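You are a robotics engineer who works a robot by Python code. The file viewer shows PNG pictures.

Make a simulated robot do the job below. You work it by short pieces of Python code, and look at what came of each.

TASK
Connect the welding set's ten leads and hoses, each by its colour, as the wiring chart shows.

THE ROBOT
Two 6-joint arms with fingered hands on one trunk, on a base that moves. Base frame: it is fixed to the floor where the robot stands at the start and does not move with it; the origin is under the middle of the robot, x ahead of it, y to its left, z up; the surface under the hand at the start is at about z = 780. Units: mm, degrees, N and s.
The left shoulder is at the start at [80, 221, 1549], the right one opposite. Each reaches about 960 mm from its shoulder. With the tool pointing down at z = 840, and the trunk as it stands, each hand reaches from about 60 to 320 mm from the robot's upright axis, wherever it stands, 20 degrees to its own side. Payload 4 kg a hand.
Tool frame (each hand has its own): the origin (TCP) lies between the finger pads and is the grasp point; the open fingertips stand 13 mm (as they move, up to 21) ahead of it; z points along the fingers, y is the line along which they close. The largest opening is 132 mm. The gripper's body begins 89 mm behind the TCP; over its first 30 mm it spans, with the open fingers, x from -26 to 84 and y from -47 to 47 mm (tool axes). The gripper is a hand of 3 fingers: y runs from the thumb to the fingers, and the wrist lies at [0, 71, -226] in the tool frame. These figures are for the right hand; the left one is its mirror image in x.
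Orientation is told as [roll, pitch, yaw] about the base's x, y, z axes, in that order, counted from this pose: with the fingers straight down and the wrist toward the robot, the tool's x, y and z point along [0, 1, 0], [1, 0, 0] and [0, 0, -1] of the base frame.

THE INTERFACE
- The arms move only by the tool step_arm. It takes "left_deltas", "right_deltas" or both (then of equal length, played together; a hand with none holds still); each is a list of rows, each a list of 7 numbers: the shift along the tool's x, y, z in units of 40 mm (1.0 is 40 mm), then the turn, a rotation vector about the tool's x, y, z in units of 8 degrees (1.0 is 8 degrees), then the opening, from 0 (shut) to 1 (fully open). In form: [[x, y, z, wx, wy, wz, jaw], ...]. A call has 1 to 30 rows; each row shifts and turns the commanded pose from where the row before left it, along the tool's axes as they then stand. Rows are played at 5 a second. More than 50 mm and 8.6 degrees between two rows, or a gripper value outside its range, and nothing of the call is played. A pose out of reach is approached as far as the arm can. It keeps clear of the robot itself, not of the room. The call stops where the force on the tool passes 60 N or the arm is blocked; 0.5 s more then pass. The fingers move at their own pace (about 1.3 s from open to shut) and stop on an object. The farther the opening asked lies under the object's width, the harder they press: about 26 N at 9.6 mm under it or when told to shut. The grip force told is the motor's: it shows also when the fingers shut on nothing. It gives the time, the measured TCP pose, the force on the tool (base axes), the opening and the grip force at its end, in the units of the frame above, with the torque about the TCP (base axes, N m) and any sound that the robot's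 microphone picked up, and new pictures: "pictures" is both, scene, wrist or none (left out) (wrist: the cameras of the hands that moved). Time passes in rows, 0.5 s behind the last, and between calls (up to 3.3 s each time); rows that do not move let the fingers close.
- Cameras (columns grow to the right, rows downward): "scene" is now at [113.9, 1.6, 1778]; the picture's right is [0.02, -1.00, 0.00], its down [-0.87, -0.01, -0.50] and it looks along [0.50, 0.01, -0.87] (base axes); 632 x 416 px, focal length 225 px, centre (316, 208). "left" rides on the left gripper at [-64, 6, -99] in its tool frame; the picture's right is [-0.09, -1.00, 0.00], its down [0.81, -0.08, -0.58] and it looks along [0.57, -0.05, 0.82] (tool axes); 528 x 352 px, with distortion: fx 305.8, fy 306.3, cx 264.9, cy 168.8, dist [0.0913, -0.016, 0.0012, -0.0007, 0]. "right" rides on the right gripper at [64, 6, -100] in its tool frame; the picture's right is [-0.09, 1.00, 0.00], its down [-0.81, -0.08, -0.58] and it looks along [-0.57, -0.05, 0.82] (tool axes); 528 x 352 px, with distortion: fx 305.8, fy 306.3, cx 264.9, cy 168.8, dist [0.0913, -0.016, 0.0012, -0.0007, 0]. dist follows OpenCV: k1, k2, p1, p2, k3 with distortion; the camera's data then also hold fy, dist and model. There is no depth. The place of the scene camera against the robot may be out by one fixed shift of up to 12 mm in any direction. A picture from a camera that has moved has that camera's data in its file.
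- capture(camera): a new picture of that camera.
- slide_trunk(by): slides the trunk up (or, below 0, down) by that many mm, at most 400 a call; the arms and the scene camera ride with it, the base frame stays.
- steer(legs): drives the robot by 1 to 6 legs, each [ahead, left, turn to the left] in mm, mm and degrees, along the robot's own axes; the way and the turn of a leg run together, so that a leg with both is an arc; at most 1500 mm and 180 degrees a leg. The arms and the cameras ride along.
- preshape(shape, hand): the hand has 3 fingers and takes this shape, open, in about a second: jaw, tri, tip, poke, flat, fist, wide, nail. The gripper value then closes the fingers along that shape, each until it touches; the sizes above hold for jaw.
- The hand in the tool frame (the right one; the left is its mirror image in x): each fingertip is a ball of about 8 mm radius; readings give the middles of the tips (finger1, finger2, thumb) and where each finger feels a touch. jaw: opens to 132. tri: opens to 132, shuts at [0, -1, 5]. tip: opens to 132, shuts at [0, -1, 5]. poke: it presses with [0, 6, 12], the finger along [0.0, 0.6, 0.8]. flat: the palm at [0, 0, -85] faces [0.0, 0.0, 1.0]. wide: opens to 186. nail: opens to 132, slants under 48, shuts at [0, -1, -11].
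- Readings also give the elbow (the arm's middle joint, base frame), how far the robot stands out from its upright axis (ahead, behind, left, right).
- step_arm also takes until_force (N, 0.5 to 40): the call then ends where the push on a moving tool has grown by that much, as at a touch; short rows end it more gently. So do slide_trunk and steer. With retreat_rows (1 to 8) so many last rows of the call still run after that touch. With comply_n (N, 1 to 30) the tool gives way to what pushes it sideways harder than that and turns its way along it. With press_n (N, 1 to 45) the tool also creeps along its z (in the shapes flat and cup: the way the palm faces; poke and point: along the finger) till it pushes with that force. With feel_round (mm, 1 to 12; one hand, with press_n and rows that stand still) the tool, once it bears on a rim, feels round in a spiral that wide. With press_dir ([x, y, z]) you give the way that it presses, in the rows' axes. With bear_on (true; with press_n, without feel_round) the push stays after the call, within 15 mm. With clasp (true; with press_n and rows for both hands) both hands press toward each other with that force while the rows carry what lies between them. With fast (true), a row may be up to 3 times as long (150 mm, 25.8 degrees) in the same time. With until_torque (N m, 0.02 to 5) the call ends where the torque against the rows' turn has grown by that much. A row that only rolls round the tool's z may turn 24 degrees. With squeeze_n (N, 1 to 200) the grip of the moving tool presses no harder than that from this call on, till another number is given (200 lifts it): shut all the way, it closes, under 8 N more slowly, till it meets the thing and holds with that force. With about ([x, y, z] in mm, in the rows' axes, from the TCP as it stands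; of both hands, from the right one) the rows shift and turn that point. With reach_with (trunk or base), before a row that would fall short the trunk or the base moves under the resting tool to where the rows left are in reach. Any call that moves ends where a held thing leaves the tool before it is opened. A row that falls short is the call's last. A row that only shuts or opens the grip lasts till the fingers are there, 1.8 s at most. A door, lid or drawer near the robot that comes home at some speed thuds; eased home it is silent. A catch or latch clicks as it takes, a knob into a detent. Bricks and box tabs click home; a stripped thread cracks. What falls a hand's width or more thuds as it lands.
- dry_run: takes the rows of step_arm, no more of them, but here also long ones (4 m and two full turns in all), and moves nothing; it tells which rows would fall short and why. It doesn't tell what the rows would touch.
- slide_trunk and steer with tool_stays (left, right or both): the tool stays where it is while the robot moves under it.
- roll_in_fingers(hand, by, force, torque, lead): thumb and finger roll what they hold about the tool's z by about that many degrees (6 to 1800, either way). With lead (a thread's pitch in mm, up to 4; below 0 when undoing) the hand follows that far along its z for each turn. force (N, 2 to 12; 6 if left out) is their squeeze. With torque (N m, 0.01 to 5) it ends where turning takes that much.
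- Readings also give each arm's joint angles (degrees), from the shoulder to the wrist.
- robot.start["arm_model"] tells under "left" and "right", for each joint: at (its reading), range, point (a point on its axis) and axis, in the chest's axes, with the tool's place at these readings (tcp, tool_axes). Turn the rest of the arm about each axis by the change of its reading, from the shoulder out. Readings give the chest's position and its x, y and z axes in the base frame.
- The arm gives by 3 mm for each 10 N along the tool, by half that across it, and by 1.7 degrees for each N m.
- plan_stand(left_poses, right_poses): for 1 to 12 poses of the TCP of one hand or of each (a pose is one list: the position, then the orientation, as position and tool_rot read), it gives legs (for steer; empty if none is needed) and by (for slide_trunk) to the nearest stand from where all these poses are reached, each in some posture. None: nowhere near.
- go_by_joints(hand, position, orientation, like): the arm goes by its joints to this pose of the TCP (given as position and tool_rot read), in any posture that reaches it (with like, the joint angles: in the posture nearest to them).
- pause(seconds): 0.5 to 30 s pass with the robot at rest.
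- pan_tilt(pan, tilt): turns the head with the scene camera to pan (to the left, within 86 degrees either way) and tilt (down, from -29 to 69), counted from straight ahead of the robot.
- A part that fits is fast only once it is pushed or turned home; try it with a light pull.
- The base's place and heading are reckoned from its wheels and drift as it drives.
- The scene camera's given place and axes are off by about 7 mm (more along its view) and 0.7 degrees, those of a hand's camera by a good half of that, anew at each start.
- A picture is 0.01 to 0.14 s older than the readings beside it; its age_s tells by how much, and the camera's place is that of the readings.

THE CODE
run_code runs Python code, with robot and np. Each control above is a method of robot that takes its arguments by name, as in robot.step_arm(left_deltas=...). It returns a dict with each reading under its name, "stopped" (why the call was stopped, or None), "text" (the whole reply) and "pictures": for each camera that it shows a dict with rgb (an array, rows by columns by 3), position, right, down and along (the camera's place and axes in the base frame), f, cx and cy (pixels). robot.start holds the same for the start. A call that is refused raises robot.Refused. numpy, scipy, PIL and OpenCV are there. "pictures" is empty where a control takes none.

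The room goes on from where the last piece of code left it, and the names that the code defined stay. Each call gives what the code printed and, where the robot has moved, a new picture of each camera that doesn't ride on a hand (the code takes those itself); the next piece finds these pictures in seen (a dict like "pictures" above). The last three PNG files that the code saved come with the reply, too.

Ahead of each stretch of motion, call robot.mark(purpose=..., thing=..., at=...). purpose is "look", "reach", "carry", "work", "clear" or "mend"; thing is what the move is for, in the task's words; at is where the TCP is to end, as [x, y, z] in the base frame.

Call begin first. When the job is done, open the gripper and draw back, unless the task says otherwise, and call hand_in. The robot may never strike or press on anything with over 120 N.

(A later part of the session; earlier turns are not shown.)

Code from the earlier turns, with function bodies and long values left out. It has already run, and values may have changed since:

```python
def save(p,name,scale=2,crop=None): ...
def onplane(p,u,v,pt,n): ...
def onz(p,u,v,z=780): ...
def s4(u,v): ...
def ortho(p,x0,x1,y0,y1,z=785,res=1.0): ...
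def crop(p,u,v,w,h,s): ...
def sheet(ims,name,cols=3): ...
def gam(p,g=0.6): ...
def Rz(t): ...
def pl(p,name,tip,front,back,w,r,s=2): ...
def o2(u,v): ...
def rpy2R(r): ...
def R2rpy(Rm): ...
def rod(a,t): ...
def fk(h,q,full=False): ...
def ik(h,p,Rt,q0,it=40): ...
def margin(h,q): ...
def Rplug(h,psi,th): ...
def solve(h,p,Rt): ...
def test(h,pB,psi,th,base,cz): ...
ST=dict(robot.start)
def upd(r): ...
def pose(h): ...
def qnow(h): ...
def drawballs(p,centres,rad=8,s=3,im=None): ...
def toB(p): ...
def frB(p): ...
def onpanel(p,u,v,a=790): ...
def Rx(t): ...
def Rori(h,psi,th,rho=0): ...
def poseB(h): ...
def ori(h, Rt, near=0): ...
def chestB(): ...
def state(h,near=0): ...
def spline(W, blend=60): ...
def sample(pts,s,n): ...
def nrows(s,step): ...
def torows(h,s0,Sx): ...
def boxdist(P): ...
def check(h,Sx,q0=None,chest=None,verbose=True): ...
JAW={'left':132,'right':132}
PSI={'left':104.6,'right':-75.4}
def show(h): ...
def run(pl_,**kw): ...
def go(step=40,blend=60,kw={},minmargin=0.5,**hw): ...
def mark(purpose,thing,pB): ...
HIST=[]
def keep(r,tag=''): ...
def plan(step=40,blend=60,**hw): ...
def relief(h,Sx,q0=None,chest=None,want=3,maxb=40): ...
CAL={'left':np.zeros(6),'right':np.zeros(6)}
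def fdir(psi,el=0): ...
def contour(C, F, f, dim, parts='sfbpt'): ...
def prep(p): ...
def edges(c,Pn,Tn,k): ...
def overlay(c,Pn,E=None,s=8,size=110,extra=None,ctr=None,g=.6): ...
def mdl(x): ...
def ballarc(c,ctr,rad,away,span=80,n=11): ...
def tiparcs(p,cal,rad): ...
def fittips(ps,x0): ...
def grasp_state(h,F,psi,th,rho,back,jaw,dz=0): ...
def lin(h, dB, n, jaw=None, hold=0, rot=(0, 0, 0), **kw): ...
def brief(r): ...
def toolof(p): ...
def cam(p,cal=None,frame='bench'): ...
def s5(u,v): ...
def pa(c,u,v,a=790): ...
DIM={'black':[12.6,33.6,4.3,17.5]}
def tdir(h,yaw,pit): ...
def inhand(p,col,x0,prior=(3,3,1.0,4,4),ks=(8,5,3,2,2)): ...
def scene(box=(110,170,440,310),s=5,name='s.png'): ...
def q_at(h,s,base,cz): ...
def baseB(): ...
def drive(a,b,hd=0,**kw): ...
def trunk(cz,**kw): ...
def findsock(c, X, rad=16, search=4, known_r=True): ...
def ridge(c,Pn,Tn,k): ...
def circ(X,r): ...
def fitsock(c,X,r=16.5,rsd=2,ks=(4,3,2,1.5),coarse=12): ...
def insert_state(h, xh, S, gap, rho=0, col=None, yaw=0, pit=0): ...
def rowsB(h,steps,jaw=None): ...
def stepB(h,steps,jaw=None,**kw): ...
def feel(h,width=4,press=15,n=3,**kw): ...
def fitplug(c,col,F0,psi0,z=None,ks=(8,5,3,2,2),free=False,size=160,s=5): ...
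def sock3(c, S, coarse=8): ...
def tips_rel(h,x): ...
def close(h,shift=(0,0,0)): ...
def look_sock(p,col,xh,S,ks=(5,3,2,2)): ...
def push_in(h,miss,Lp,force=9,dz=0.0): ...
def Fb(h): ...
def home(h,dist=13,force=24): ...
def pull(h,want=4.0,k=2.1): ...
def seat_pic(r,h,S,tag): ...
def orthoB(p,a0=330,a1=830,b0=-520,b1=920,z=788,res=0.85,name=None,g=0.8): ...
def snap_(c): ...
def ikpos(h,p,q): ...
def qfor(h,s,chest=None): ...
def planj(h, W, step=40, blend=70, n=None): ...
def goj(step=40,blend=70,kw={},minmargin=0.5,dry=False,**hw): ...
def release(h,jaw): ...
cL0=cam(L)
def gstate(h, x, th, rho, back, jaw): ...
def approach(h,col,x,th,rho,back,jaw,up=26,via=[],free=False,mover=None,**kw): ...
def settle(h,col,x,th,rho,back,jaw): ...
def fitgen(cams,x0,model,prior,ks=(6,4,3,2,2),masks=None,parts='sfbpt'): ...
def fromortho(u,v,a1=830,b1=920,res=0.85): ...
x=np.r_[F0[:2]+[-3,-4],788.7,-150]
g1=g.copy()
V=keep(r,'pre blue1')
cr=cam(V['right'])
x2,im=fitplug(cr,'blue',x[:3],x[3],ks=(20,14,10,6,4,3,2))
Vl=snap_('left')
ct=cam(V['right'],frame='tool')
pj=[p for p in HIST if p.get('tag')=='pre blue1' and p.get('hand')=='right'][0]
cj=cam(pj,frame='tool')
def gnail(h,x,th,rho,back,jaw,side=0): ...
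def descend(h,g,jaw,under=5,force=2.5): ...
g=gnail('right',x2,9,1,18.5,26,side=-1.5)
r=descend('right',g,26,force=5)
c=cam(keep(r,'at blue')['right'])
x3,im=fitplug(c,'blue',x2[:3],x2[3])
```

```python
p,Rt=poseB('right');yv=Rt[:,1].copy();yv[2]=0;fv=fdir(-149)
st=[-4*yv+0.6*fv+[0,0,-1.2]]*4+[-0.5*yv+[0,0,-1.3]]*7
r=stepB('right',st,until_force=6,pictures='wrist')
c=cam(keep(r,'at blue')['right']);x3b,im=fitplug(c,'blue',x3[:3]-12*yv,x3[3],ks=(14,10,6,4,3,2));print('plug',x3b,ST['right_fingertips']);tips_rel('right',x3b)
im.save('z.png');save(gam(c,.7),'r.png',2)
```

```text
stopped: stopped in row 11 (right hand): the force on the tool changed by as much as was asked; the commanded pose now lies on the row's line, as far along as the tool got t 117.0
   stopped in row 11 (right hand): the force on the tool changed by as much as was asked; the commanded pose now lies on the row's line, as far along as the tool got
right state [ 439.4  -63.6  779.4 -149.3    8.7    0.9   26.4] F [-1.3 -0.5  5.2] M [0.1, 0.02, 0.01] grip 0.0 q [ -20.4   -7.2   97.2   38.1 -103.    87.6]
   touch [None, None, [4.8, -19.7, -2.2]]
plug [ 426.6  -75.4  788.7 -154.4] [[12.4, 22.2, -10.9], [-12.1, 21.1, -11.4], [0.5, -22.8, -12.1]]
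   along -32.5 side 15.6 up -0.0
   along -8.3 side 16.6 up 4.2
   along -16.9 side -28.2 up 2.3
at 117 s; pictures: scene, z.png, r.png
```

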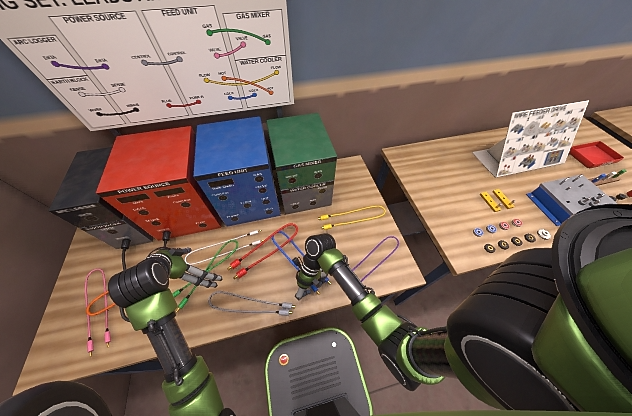

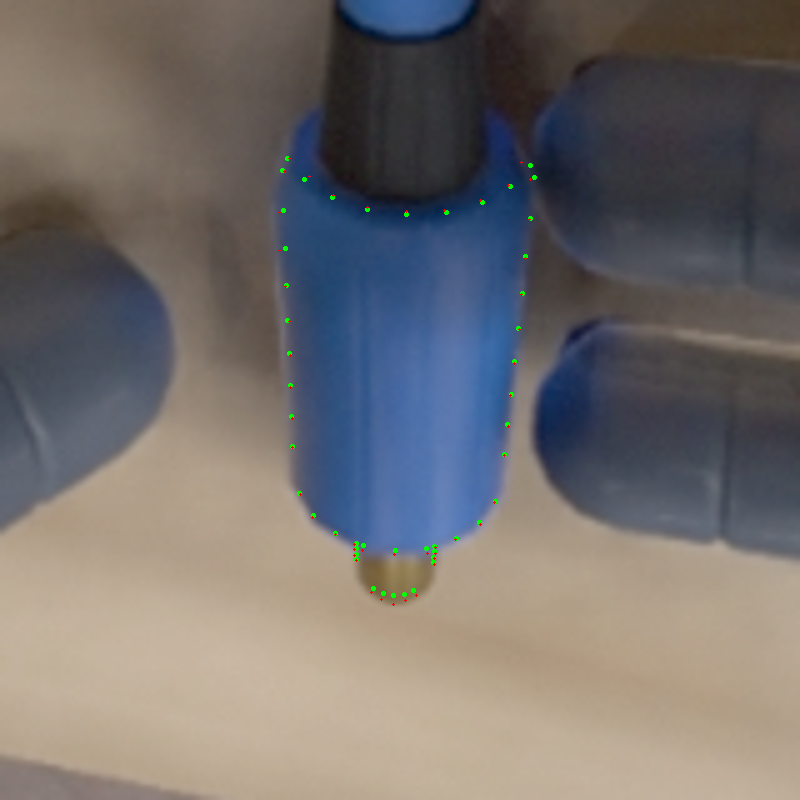

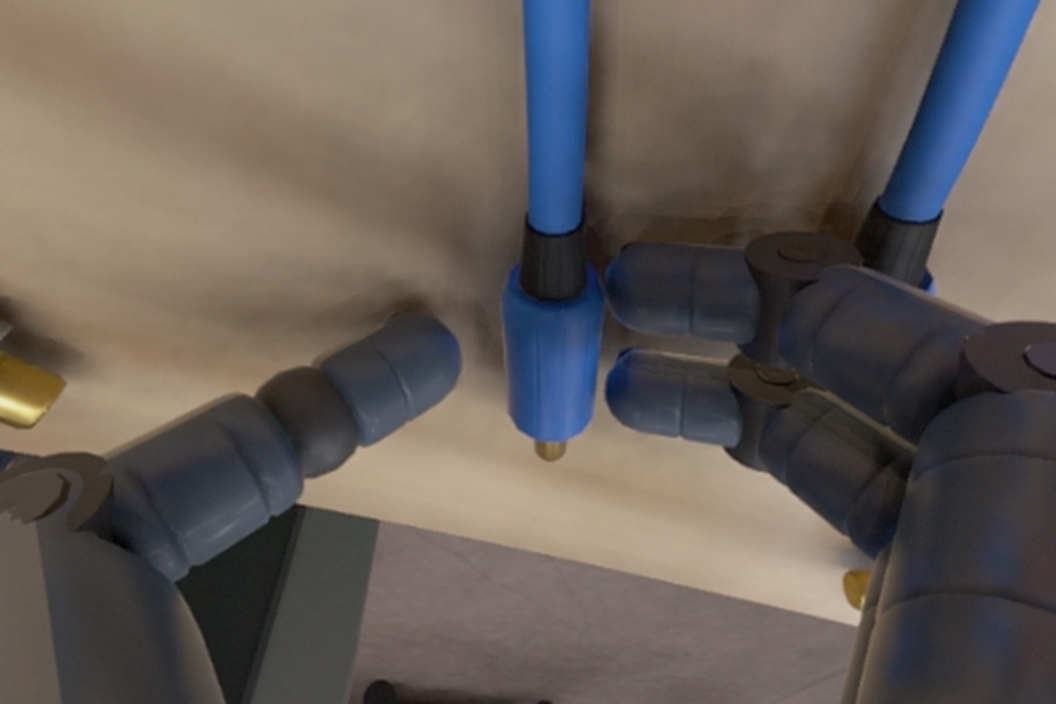

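```python
r=stepB('right',[2.0*fv+1.0*yv+[0,0,0.4]],pictures='none')
r=close('right',shift=2*yv+[0,0,-0.4])
V=keep(r,'grip blue1')
xh,sd,im=inhand(V['right'],'blue',[-18.5,0,-7,0,9],prior=(5,5,5,5,8));print(xh)
r=stepB('right',[[0,0,4],[0,0,8],[0,0,8],[0,0,0],[0,0,0]],pictures='wrist');print(ST['right_fingertips'])
V=keep(r,'lift blue1')
xh2,sd,im2=inhand(V['right'],'blue',xh,prior=(5,5,5,5,8));print(xh2)
sheet([im,im2],'z.png',2)
```

```text
stopped: None t 117.8
right state [ 439.9  -65.8  779.8 -149.4    8.7    0.8   26.1] F [1.  1.1 4. ] M [0.07, 0.04, -0.04] grip 0.1 q [ -20.1   -7.4   97.5   38.1 -103.1   87.5]
   touch [None, None, [4.1, -22.6, -0.6]]
stopped: None t 119.0
right state [ 440.3  -68.2  778.1 -149.4    8.8    1.1   13.4] F [ 0.8 -0.2  0. ] M [-0.0, -0.03, 0.01] grip 25.8 q [ -19.8   -7.5   97.3   37.8 -103.2   87.1]
   touch [[12.5, 8.7, -10.1], [-10.8, 8.5, -11.2], [0.1, -8.4, -13.2]]
   tips [[12.1, 15.0, -10.9], [-11.4, 12.8, -10.5], [-0.5, -13.8, -12.6]]
[-16.8  -0.4  -7.1  -3.5   6.7]
stopped: None t 120.7
right state [ 439.2  -69.8  798.  -149.3    8.9    1.1   13.5] F [ 0.7 -0.2 -0.2] M [-0.05, -0.01, 0.05] grip 25.9 q [ -19.8   -7.7  100.8   38.3 -105.8   89.2]
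   touch [[12.3, 9.8, -10.9], [-10.9, 10.0, -10.2], [0.0, -8.9, -12.8]]
[[12.1, 15.0, -10.9], [-11.4, 12.8, -10.5], [-0.1, -14.4, -13.9]]
[-16.9  -0.2  -7.5  -4.    6.2]
at 121 s; pictures: scene, z.png
```

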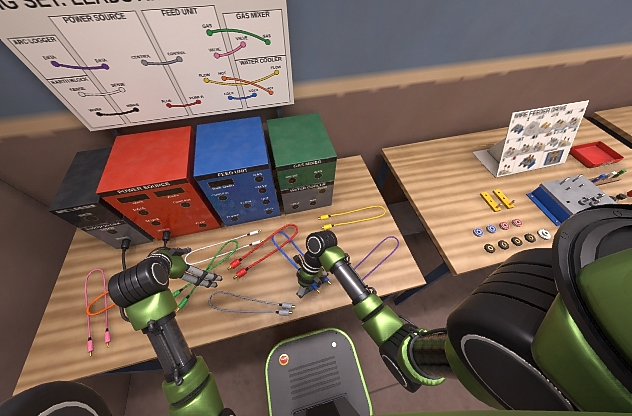

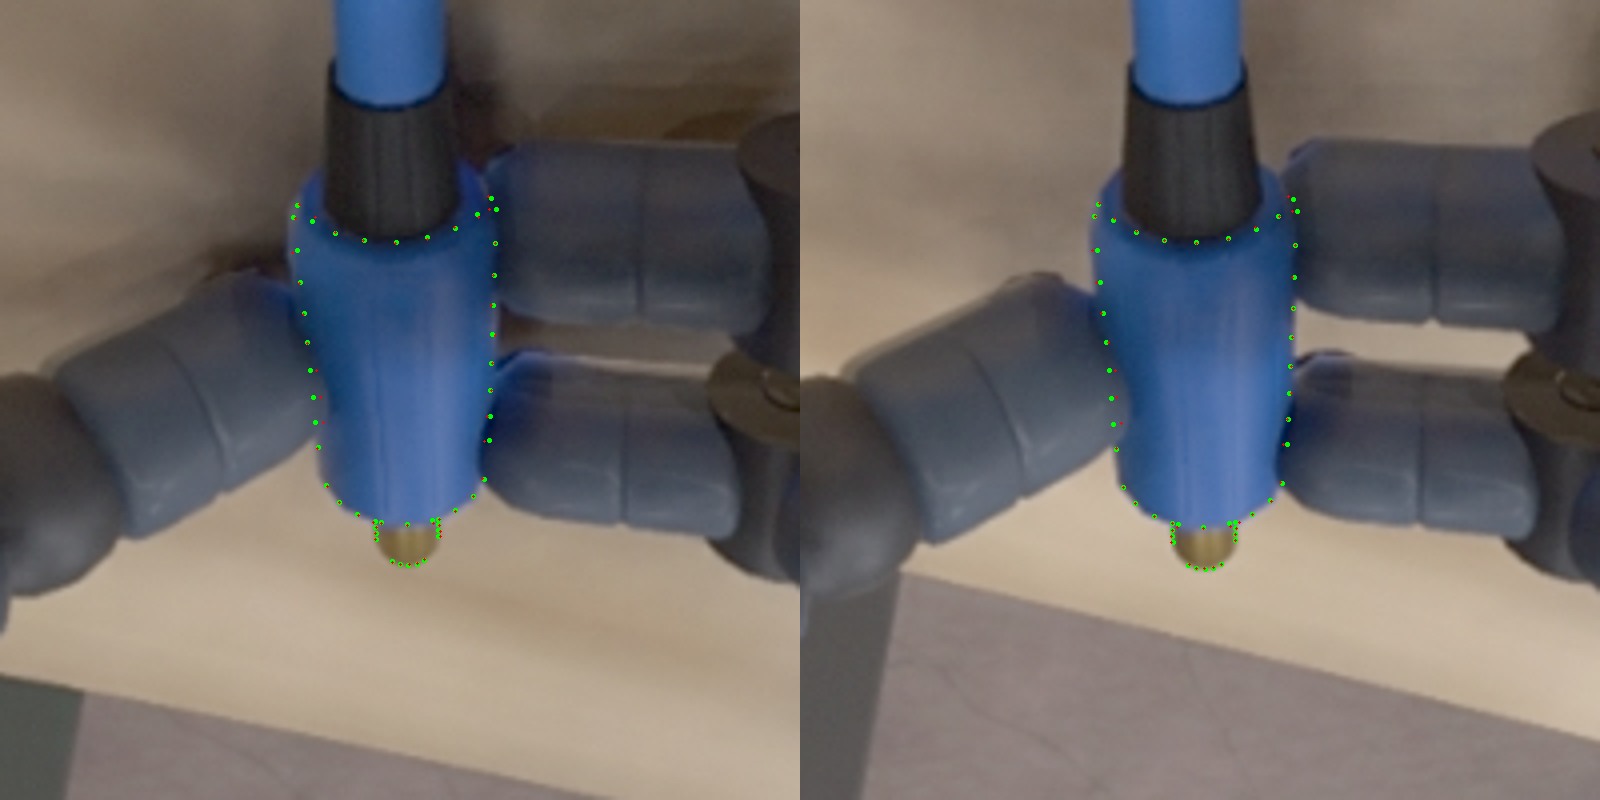

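```python
xh=xh2
for W in ([[460,-80,845,-143,6,8,0],[610,-150,930,-90,10,32,0],[660,-110,1090,-15,40,15,0],[665,-35,1390,10,80,0,0]],
          [[470,-80,845,-143,6,12,0],[560,-110,890,-115,8,32,0],[640,-130,960,-70,20,38,0],[670,-100,1120,-5,50,15,0],[665,-35,1390,10,80,0,0]]):
    pl_=plan(step=40,right=W);Q,e,mg=check('right',pl_['right'][0]);print(Q[::3,4],Q[::3,2])
```

```text
relief right (34, 8) -4.5
relief right (34, 8) -4.5
right rows 34 ik err 0.0 min margin -1.5 at 4 [ -31.4   -3.8  109.1    8.2 -116.5   79.2] end [-41.2  28.  138.2 -70.6 -93.3 -83.4] clear [204.3 238.9 226.6 112.2 235.7 374.4 378.4]
[-106.6 -115.4 -114.8 -102.7  -93.2  -96.3 -101.1 -105.7 -110.1 -113.5 -104.7  -93.3] [102.  108.8 110.7 114.7 119.4 124.4 128.3 131.  133.9 136.9 137.8 138.2]
relief right (34, 0) 0.8
relief right (34, 0) 0.8
relief right (34, 0) 0.8
right rows 41 ik err 0.0 min margin 3.8 at 33 [ -28.1   13.2  137.4  -45.1 -111.2  -58.3] end [-41.2  28.  138.2 -70.6 -93.3 -83.4] clear [196.3 232.3 220.8 103.8 236.9 373.9 374.9]
[-105.8 -110.  -108.7 -100.5  -91.9  -81.7  -79.3  -88.4  -98.1 -105.1 -107.9 -111.2 -106.6  -95.7] [101.9 108.8 109.4 111.2 114.7 118.1 121.9 126.5 129.7 131.7 133.9 137.4 138.2 138.3]
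at 121 s; pictures: none, as the robot has not moved
```

```python
mark('carry','blue lead',[762,-70,815])
r=run(pl_,pictures='wrist')
V=keep(r,'high blue1');print(r.get('right_touch'),ST['right_fingertips'])
xh,sd,im=inhand(V['right'],'blue',xh,prior=(5,5,5,5,8));print(xh);im.save('z.png')
Vl=snap_('left');save(gam(Vl,.7),'l.png',2)
S4=snap_('scene');orthoB(S4,name='o.png')
```

```text
stopped: stopped in row 8 (right hand): the held thing left the tool; the commanded pose is now the measured one t 127.5
   heard: thud
   stopped in row 8 (right hand): the held thing left the tool; the commanded pose is now the measured one
right state [ 659.3 -108.4 1061.6  -28.8   39.4   54.     0.2] F [ 0.6 -0.5  0. ] M [-0.02, -0.01, 0.0] grip 25.9 q [ -17.7   -3.6  131.4  -16.9 -102.1  -21.2]
None [[11.7, 4.4, -11.9], [-12.1, 3.8, -11.1], [0.4, -5.2, -13.2]]
[ -4.8   2.5 -17.7   1.8  20.4]
at 128 s; pictures: scene, z.png, l.png, o.png
```

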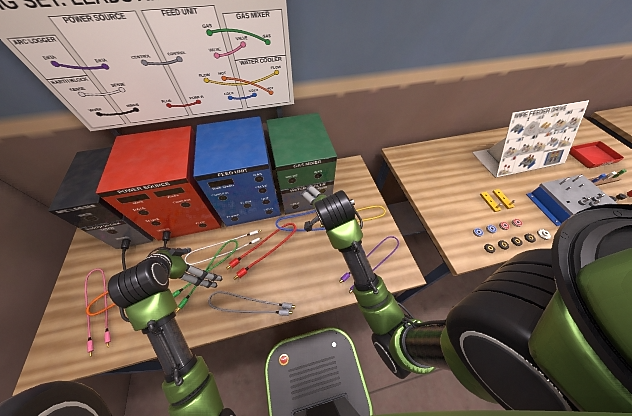

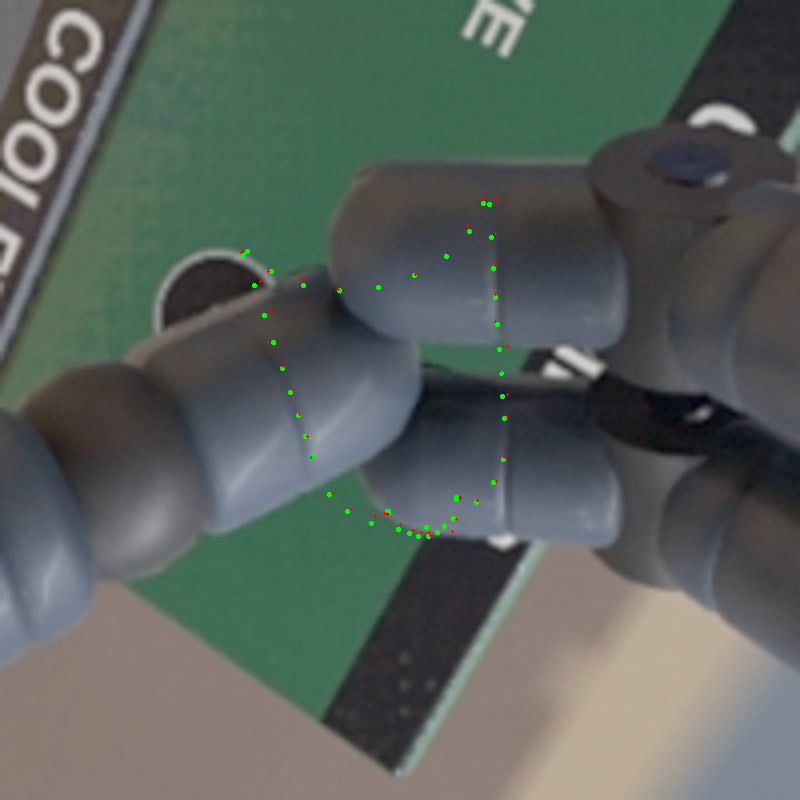

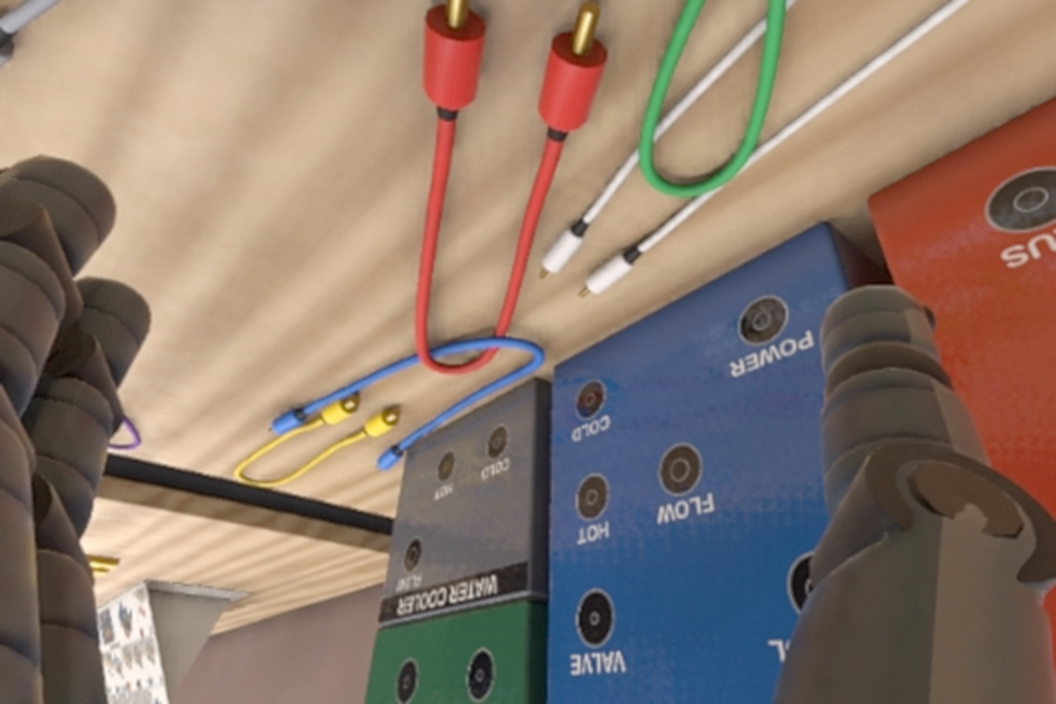

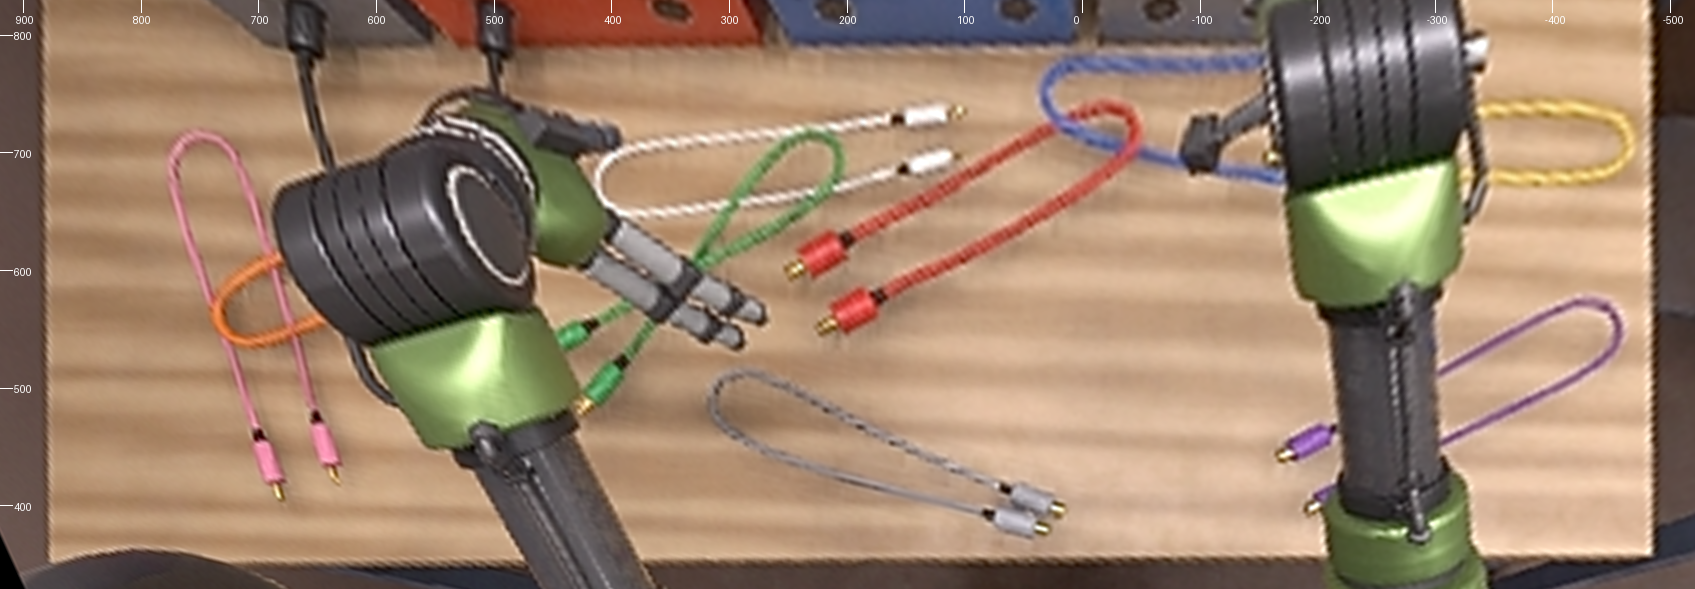

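```python
cl=cam(Vl)
for n,uv in dict(p2front=(275,426),p2back=(302,415),p1front=(380,465),p1back=(398,451),y1=(345,405),y2=(385,420),U=(540,352)).items(): print(n,onz(cl,uv[0]/2,uv[1]/2,788.7))
crop(gam(Vl,.7),190,205,180,100,9).save('z.png')
save(gam(V['right'],.7),'r.png',2)
```

```text
p2front [ 653.5 -267.5  788.7]
p2back [ 662.6 -224.3  788.7]
p1front [ 783.  -289.3  788.7]
p1back [ 776.8 -238.5  788.7]
y1 [ 683.2 -175.3  788.7]
y2 [ 727.1 -178.4  788.7]
U [754.2  22.8 788.7]
at 128 s; pictures: z.png, r.png
```

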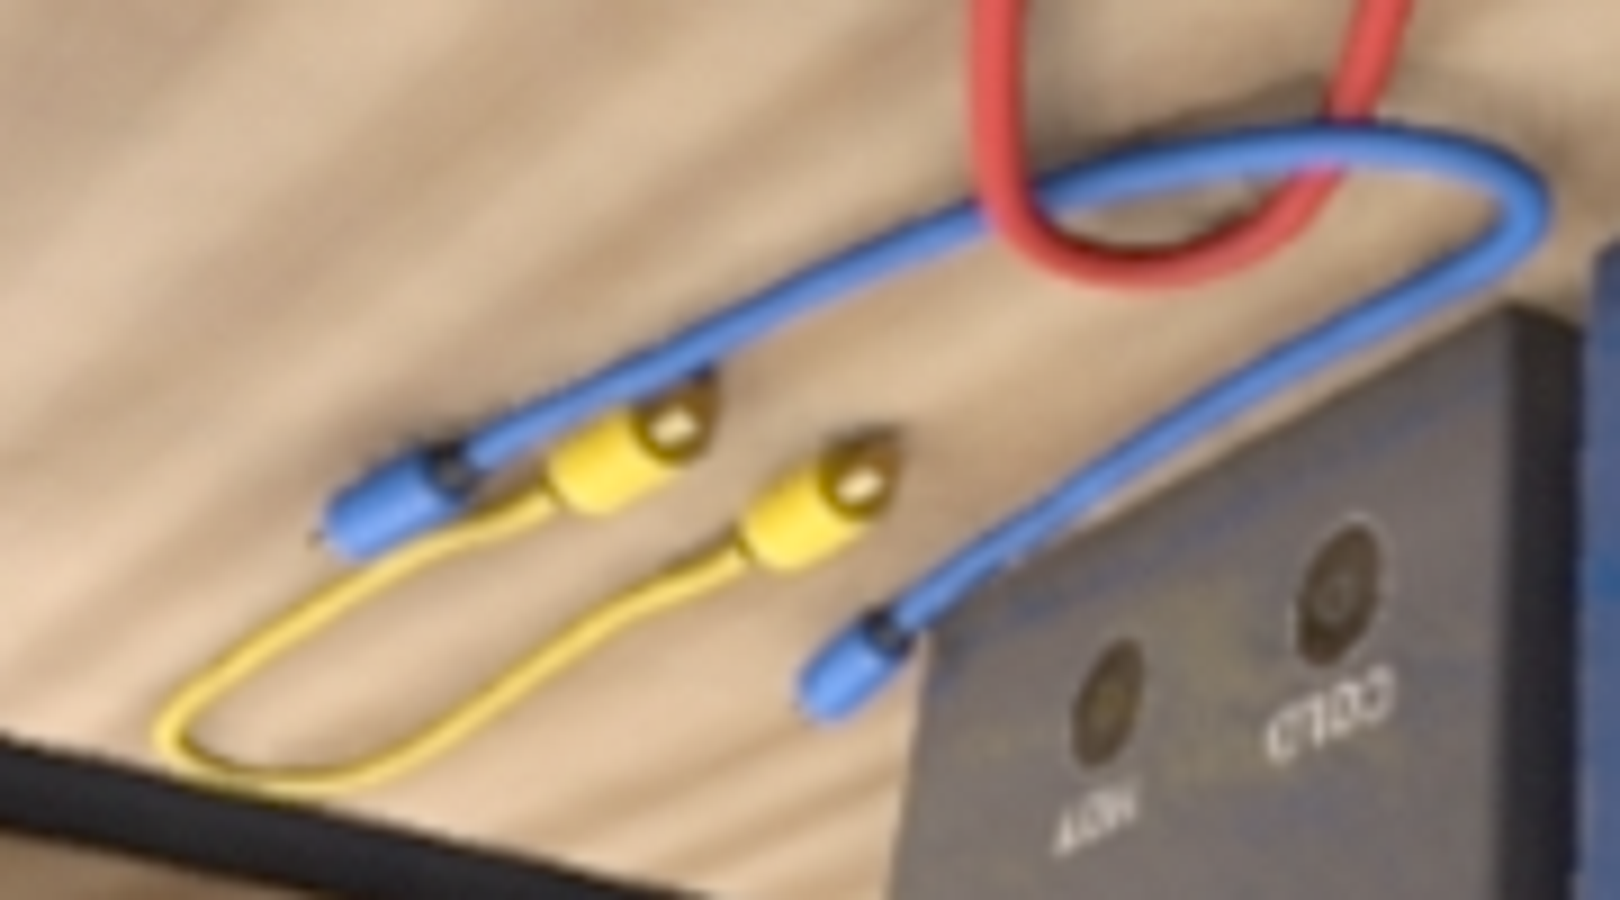

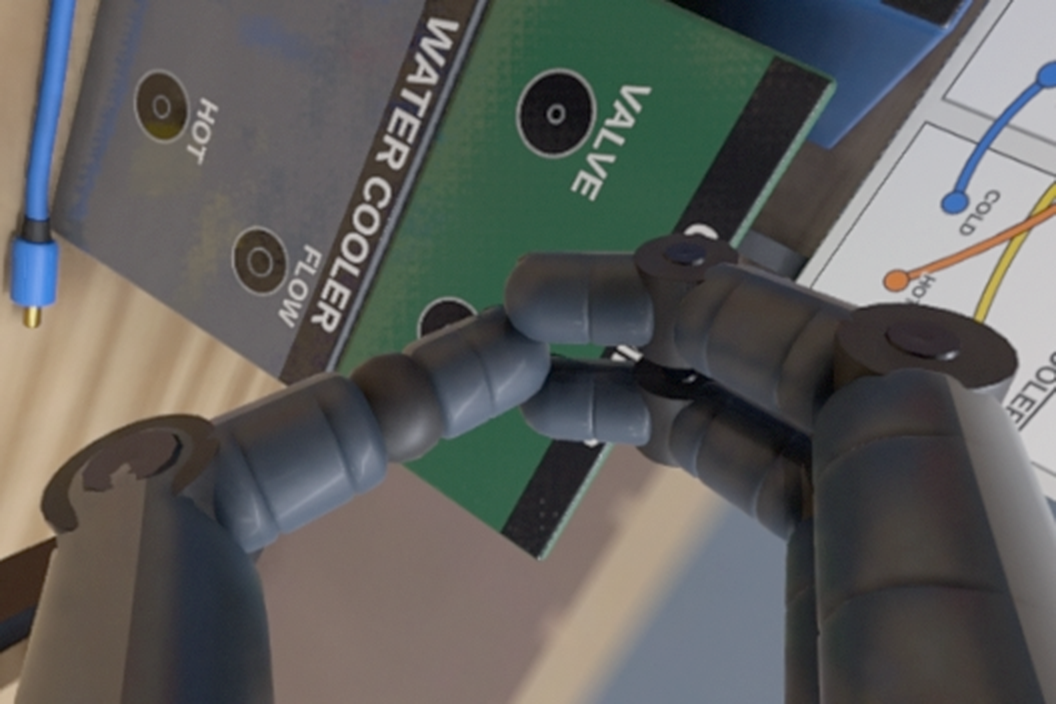

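```python
for base in ((110,-250),(110,-300)):
  for cz in (1380,1420):
    print(base,cz)
    for s in ([657,-245,779,-101,9,0],[660,-215,900,-101,40,0],[660,-150,1080,-95,68,0],[650,-90,1340,-80,86,0],[650,-60,1380,0,86,0],[762,-70,815,0,9,0],[762,48,815,0,9,0]): print('   ',s,q_at('left',s,base,cz))
```

```text
(110, -250) 1380
    [657, -245, 779, -101, 9, 0] ([-22.0, 9.0, 85.0, -1.0, -53.0, -165.0], 7)
    [660, -215, 900, -101, 40, 0] ([-4.0, 8.0, 98.0, 38.0, -67.0, -175.0], -3)
    [660, -150, 1080, -95, 68, 0] ([13.0, 12.0, 108.0, 63.0, -79.0, -157.0], 15)
    [650, -90, 1340, -80, 86, 0] ([23.0, 27.0, 128.0, 64.0, -82.0, -115.0], 19)
    [650, -60, 1380, 0, 86, 0] ([-23.0, 25.0, 150.0, -63.0, -91.0, -89.0], -3)
    [762, -70, 815, 0, 9, 0] ([-12.0, 27.0, 64.0, -41.0, -92.0, -76.0], 23)
    [762, 48, 815, 0, 9, 0] ([1.0, 25.0, 68.0, -40.0, -85.0, -87.0], 30)
(110, -250) 1420
    [657, -245, 779, -101, 9, 0] ([-22.0, 9.0, 78.0, -1.0, -46.0, -165.0], 7)
    [660, -215, 900, -101, 40, 0] ([-4.0, 7.0, 92.0, 40.0, -62.0, -179.0], -7)
    [660, -150, 1080, -95, 68, 0] ([13.0, 10.0, 104.0, 64.0, -76.0, -163.0], 9)
    [650, -90, 1340, -80, 86, 0] ([23.0, 21.0, 127.0, 65.0, -79.0, -121.0], 20)
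    [650, -60, 1380, 0, 86, 0] ([-23.0, 16.0, 150.0, -63.0, -87.0, -81.0], -3)
    [762, -70, 815, 0, 9, 0] ([-12.0, 29.0, 56.0, -41.0, -86.0, -72.0], 29)
    [762, 48, 815, 0, 9, 0] ([1.0, 26.0, 59.0, -41.0, -79.0, -82.0], 36)
(110, -300) 1380
    [657, -245, 779, -101, 9, 0] ([-16.0, 6.0, 88.0, 4.0, -54.0, -173.0], -1)
    [660, -215, 900, -101, 40, 0] ([3.0, 8.0, 98.0, 42.0, -71.0, -180.0], -8)
    [660, -150, 1080, -95, 68, 0] ([19.0, 14.0, 106.0, 66.0, -83.0, -160.0], 12)
    [650, -90, 1340, -80, 86, 0] ([29.0, 29.0, 124.0, 70.0, -83.0, -118.0], 23)
    [650, -60, 1380, 0, 86, 0] ([-12.0, 24.0, 153.0, -52.0, -92.0, -91.0], -6)
    [762, -70, 815, 0, 9, 0] ([-7.0, 26.0, 67.0, -41.0, -89.0, -81.0], 26)
    [762, 48, 815, 0, 9, 0] ([6.0, 26.0, 67.0, -39.0, -81.0, -91.0], 34)
(110, -300) 1420
    [657, -245, 779, -101, 9, 0] ([-16.0, 7.0, 81.0, 5.0, -47.0, -174.0], -2)
    [660, -215, 900, -101, 40, 0] ([3.0, 7.0, 92.0, 44.0, -66.0, 175.0], -3)
    [660, -150, 1080, -95, 68, 0] ([19.0, 12.0, 102.0, 67.0, -81.0, -166.0], 6)
    [650, -90, 1340, -80, 86, 0] ([29.0, 23.0, 123.0, 71.0, -81.0, -124.0], 24)
    [650, -60, 1380, 0, 86, 0] ([-12.0, 15.0, 153.0, -52.0, -86.0, -83.0], -6)
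    [762, -70, 815, 0, 9, 0] ([-7.0, 27.0, 58.0, -41.0, -84.0, -76.0], 31)
    [762, 48, 815, 0, 9, 0] ([6.0, 27.0, 58.0, -40.0, -76.0, -86.0], 39)
at 128 s; pictures: none, as the robot has not moved
```

```python
robot.mark(purpose='mend',thing='blue lead',at=[float(v) for v in frB([657,-245,779])])
r=upd(robot.preshape(shape='nail',hand='left'));JAW['left']=132
r=goj(step=44,right=[[545,-265,1000,52,22,0,132]],left=[[652,-12,858,-101,9,0,30]],kw=dict(pictures='none'))
r=drive(110,-215)
V={c:snap_(c) for c in('left','right')}
save(gam(V['left'],.7),'l.png',2.5);save(gam(V['right'],.7),'r.png',2)
print(ST['left_fingertips'])
```

```text
right rows 19 ik err 0.0 min margin 9.6 at 18 [  15.3  -12.6  137.4    0.8  -80.2 -148.8] end [  15.3  -12.6  137.4    0.8  -80.2 -148.8] clear [200.8 233.1 224.4 112.8 275.7 517.7 403.1]
left rows 19 ik err 0.0 min margin 9.3 at 18 [ -24.8    9.5   91.    -2.3  -59.8 -162.7] end [ -24.8    9.5   91.    -2.3  -59.8 -162.7] clear [ 99.4 122.5 103.7 118.1 145.6 442.5 311.6]
stopped: None t 133.9
right state [ 545.2 -266.4  999.7   51.6   22.3    0.   131.8] F [-0.1  0.8  0.4] M [-0.05, 0.03, 0.0] grip 0.0 q [  15.6  -13.5  138.3    1.   -79.9 -148.7]
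left state [ 652.7  -11.6  859.7 -100.7    9.     0.1   30.2] F [-0.2 -0.1  0.6] M [0.01, 0.0, 0.02] grip 0.1 q [ -25.     8.8   92.2   -2.6  -60.1 -162.2]
stopped: None t 136.2
base [ 113.  -215.7    0.2]
left state [ 653.7 -231.2  858.5 -100.8    9.     0.1   30.2] F [-0.2  0.4  0. ] M [0.0, -0.01, 0.0] grip 0.0 q [ -25.     8.8   92.3   -2.6  -60.1 -162.2]
right state [ 544.7 -484.5 1000.    51.5   22.4    0.1  131.8] F [ 0.5 -0.2  0.6] M [0.03, 0.01, 0.02] grip 0.1 q [  15.6  -13.5  138.3    1.1  -79.9 -148.7]
[[-12.2, 22.9, -10.5], [12.3, 22.6, -10.2], [0.3, -23.4, -12.0]]
at 136 s; pictures: scene, l.png, r.png
```

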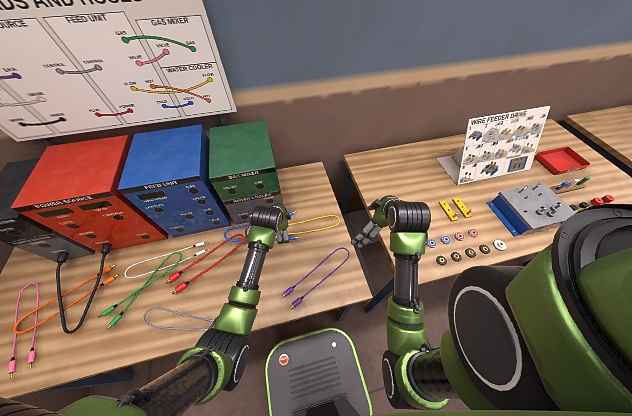

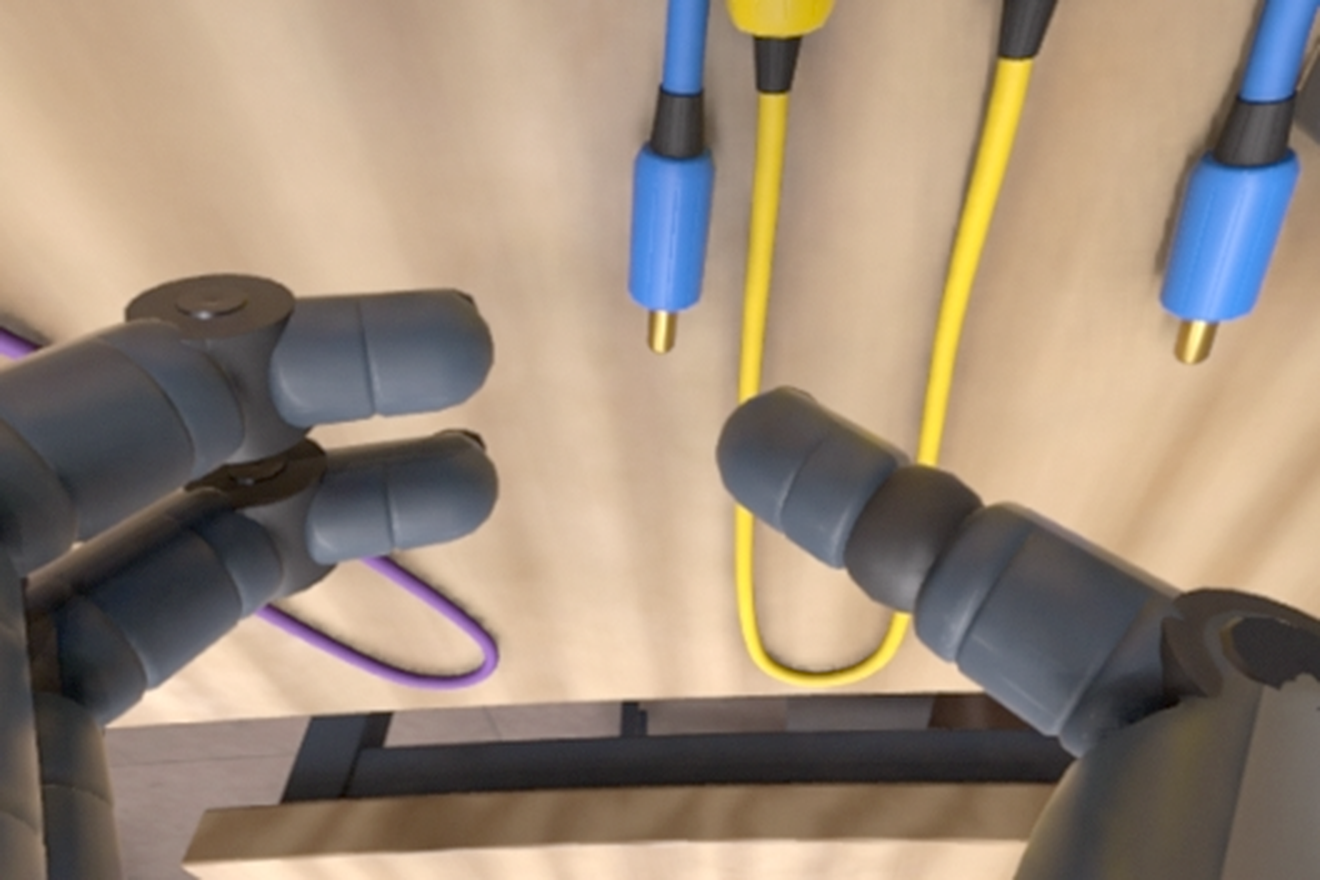

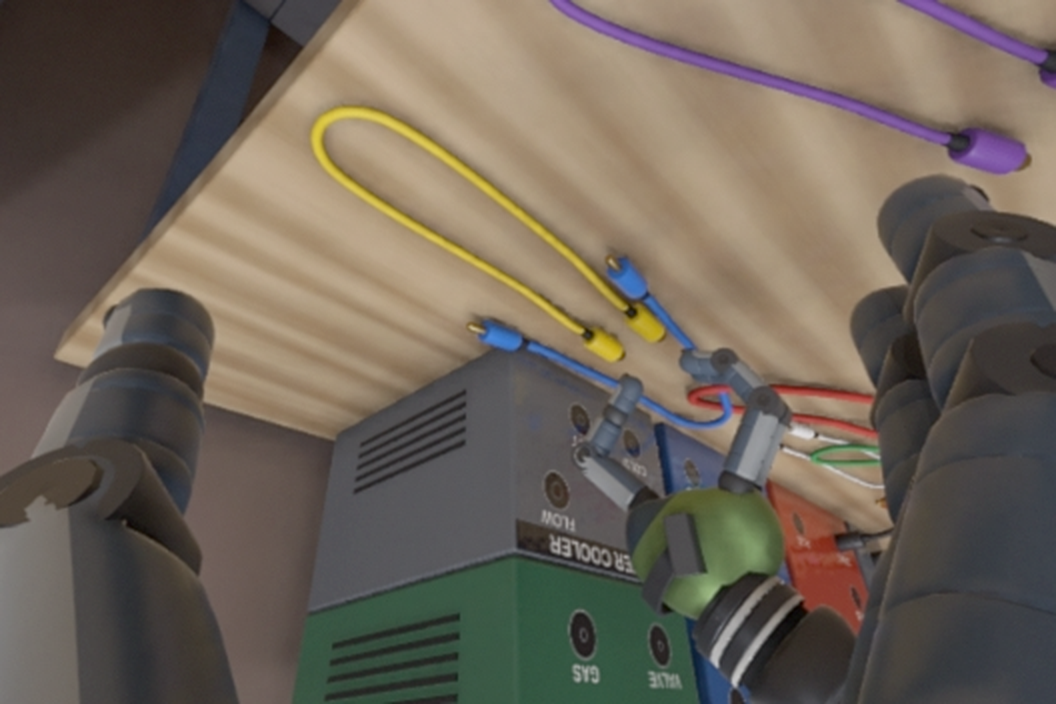

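```python
def tiparcs(p,cal,rad):
    c=cam(p,cal,'tool');o=[]
    for i,t in enumerate(p['tips']):
        away=np.array([0,-np.sign(t[1])*0.8,0.6]) if t[2]>-4 else np.array([0,-np.sign(t[1]),-0.15])
        o.append(ballarc(c,t,rad[1] if i==2 else rad[0],away,60))
    return c,np.vstack([a for a,b in o]),np.vstack([b for a,b in o])
xx,obs,e=fittips([V['left']],[*CAL['left'][:3],7.9,9]);print(np.round(xx,2).tolist(),np.std(e))
pn=[p for p in HIST if p.get('tag')=='pre blue1' and p.get('hand')=='right'][-1]
xr,obs,e=fittips([pn],[*CAL['right'][:3],7.9,9]);print('right nail',np.round(xr,2).tolist(),np.std(e))
cl,cr=cam(V['left']),cam(V['right'])
x,im=fitplug(cl,'blue',onz(cl,664/2.5,300/2.5,788.7),-99);print(x)
xr,im2=fitplug(cr,'blue',onz(cr,620/2,268/2,788.7),-99,ks=(4,3,2,2),size=80,s=10);print(xr)
print('yellow',onz(cl,768/2.5,160/2.5,787),onz(cl,755/2.5,310/2.5,785))
sheet([im,im2],'z.png',2)
```

```text
[-0.08, -8.13, 1.74, 7.75, 7.56] 0.9277545042465525
right nail [2.24, 0.25, -2.51, 7.95, 8.94] 0.5646974686345327
[ 658.4 -257.3  788.7  -99.5]
[ 660.4 -261.5  788.7  -98.9]
yellow [ 683.4 -229.9  787. ] [ 680.4 -270.1  785. ]
at 136 s; pictures: z.png
```

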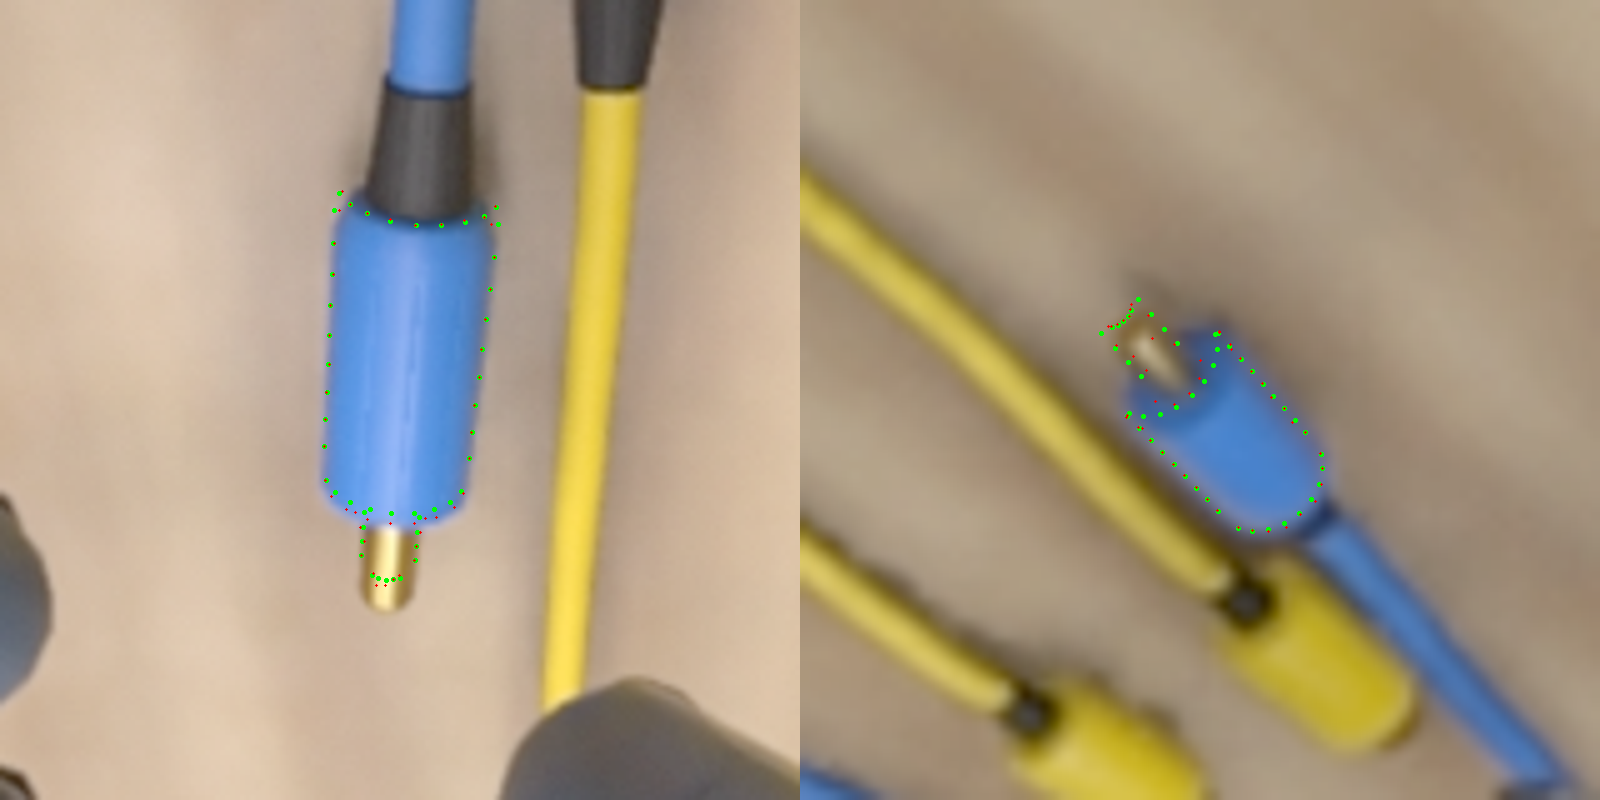

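```python
def fitplug2(c,col,F0,psi0,dim=None,free=False,ks=(8,5,3,2,2),size=160,s=5,el0=0):
    D=np.array(DIM[col] if dim is None else dim,float)
    def m(x):
        d=x[4:8] if free else D
        el=np.radians(x[3]);z=779.8+d[0]+max(0,d[1]*np.sin(el))
        return np.r_[x[:2],z],fdir(x[2],x[3]),d
    x,sd,obs=fitgen([c],[F0[0],F0[1],psi0,el0]+(list(D) if free else []),m,[10,10,20,3]+([1,1.5,.5,2] if free else []),ks)
    F,f,d=m(x)
    return np.r_[F,x[2:]],overlay(c,contour(c['position'],F,f,d)[0],obs[0][0],s=s,size=size)
ims=[]
for c_,F0,ps in ((cl,x[:3]+2*fdir(-99),-99.5),(cl,onz(cl,1205/2.5,308/2.5,788.7),-88),(cam([p for p in HIST if p.get('tag')=='high blue1'][-1]),None,-88),(cL0,[660.3,437.4],-64)):
    if F0 is None: F0=onz(c_,33/2,296/2,788.7)
    xx,im=fitplug2(c_,'blue',F0,ps,dim=[8.7,35,3.4,17],free=True,ks=(3,3,2,2),size=100,s=8);print(xx);ims.append(im)
sheet(ims,'z.png',2)
```

```text
[ 658.1 -259.4  789.1  -99.3    1.3    8.4   36.7    3.5   16.6]
[ 784.1 -273.5  790.   -82.8    2.6    8.6   36.7    3.4   16.7]
[ 779.  -273.9  789.3  -84.1    1.8    8.4   36.4    2.4   17. ]
[660.4 437.6 788.4 -64.    0.5   8.3  35.7   2.   13.4]
at 136 s; pictures: z.png
```

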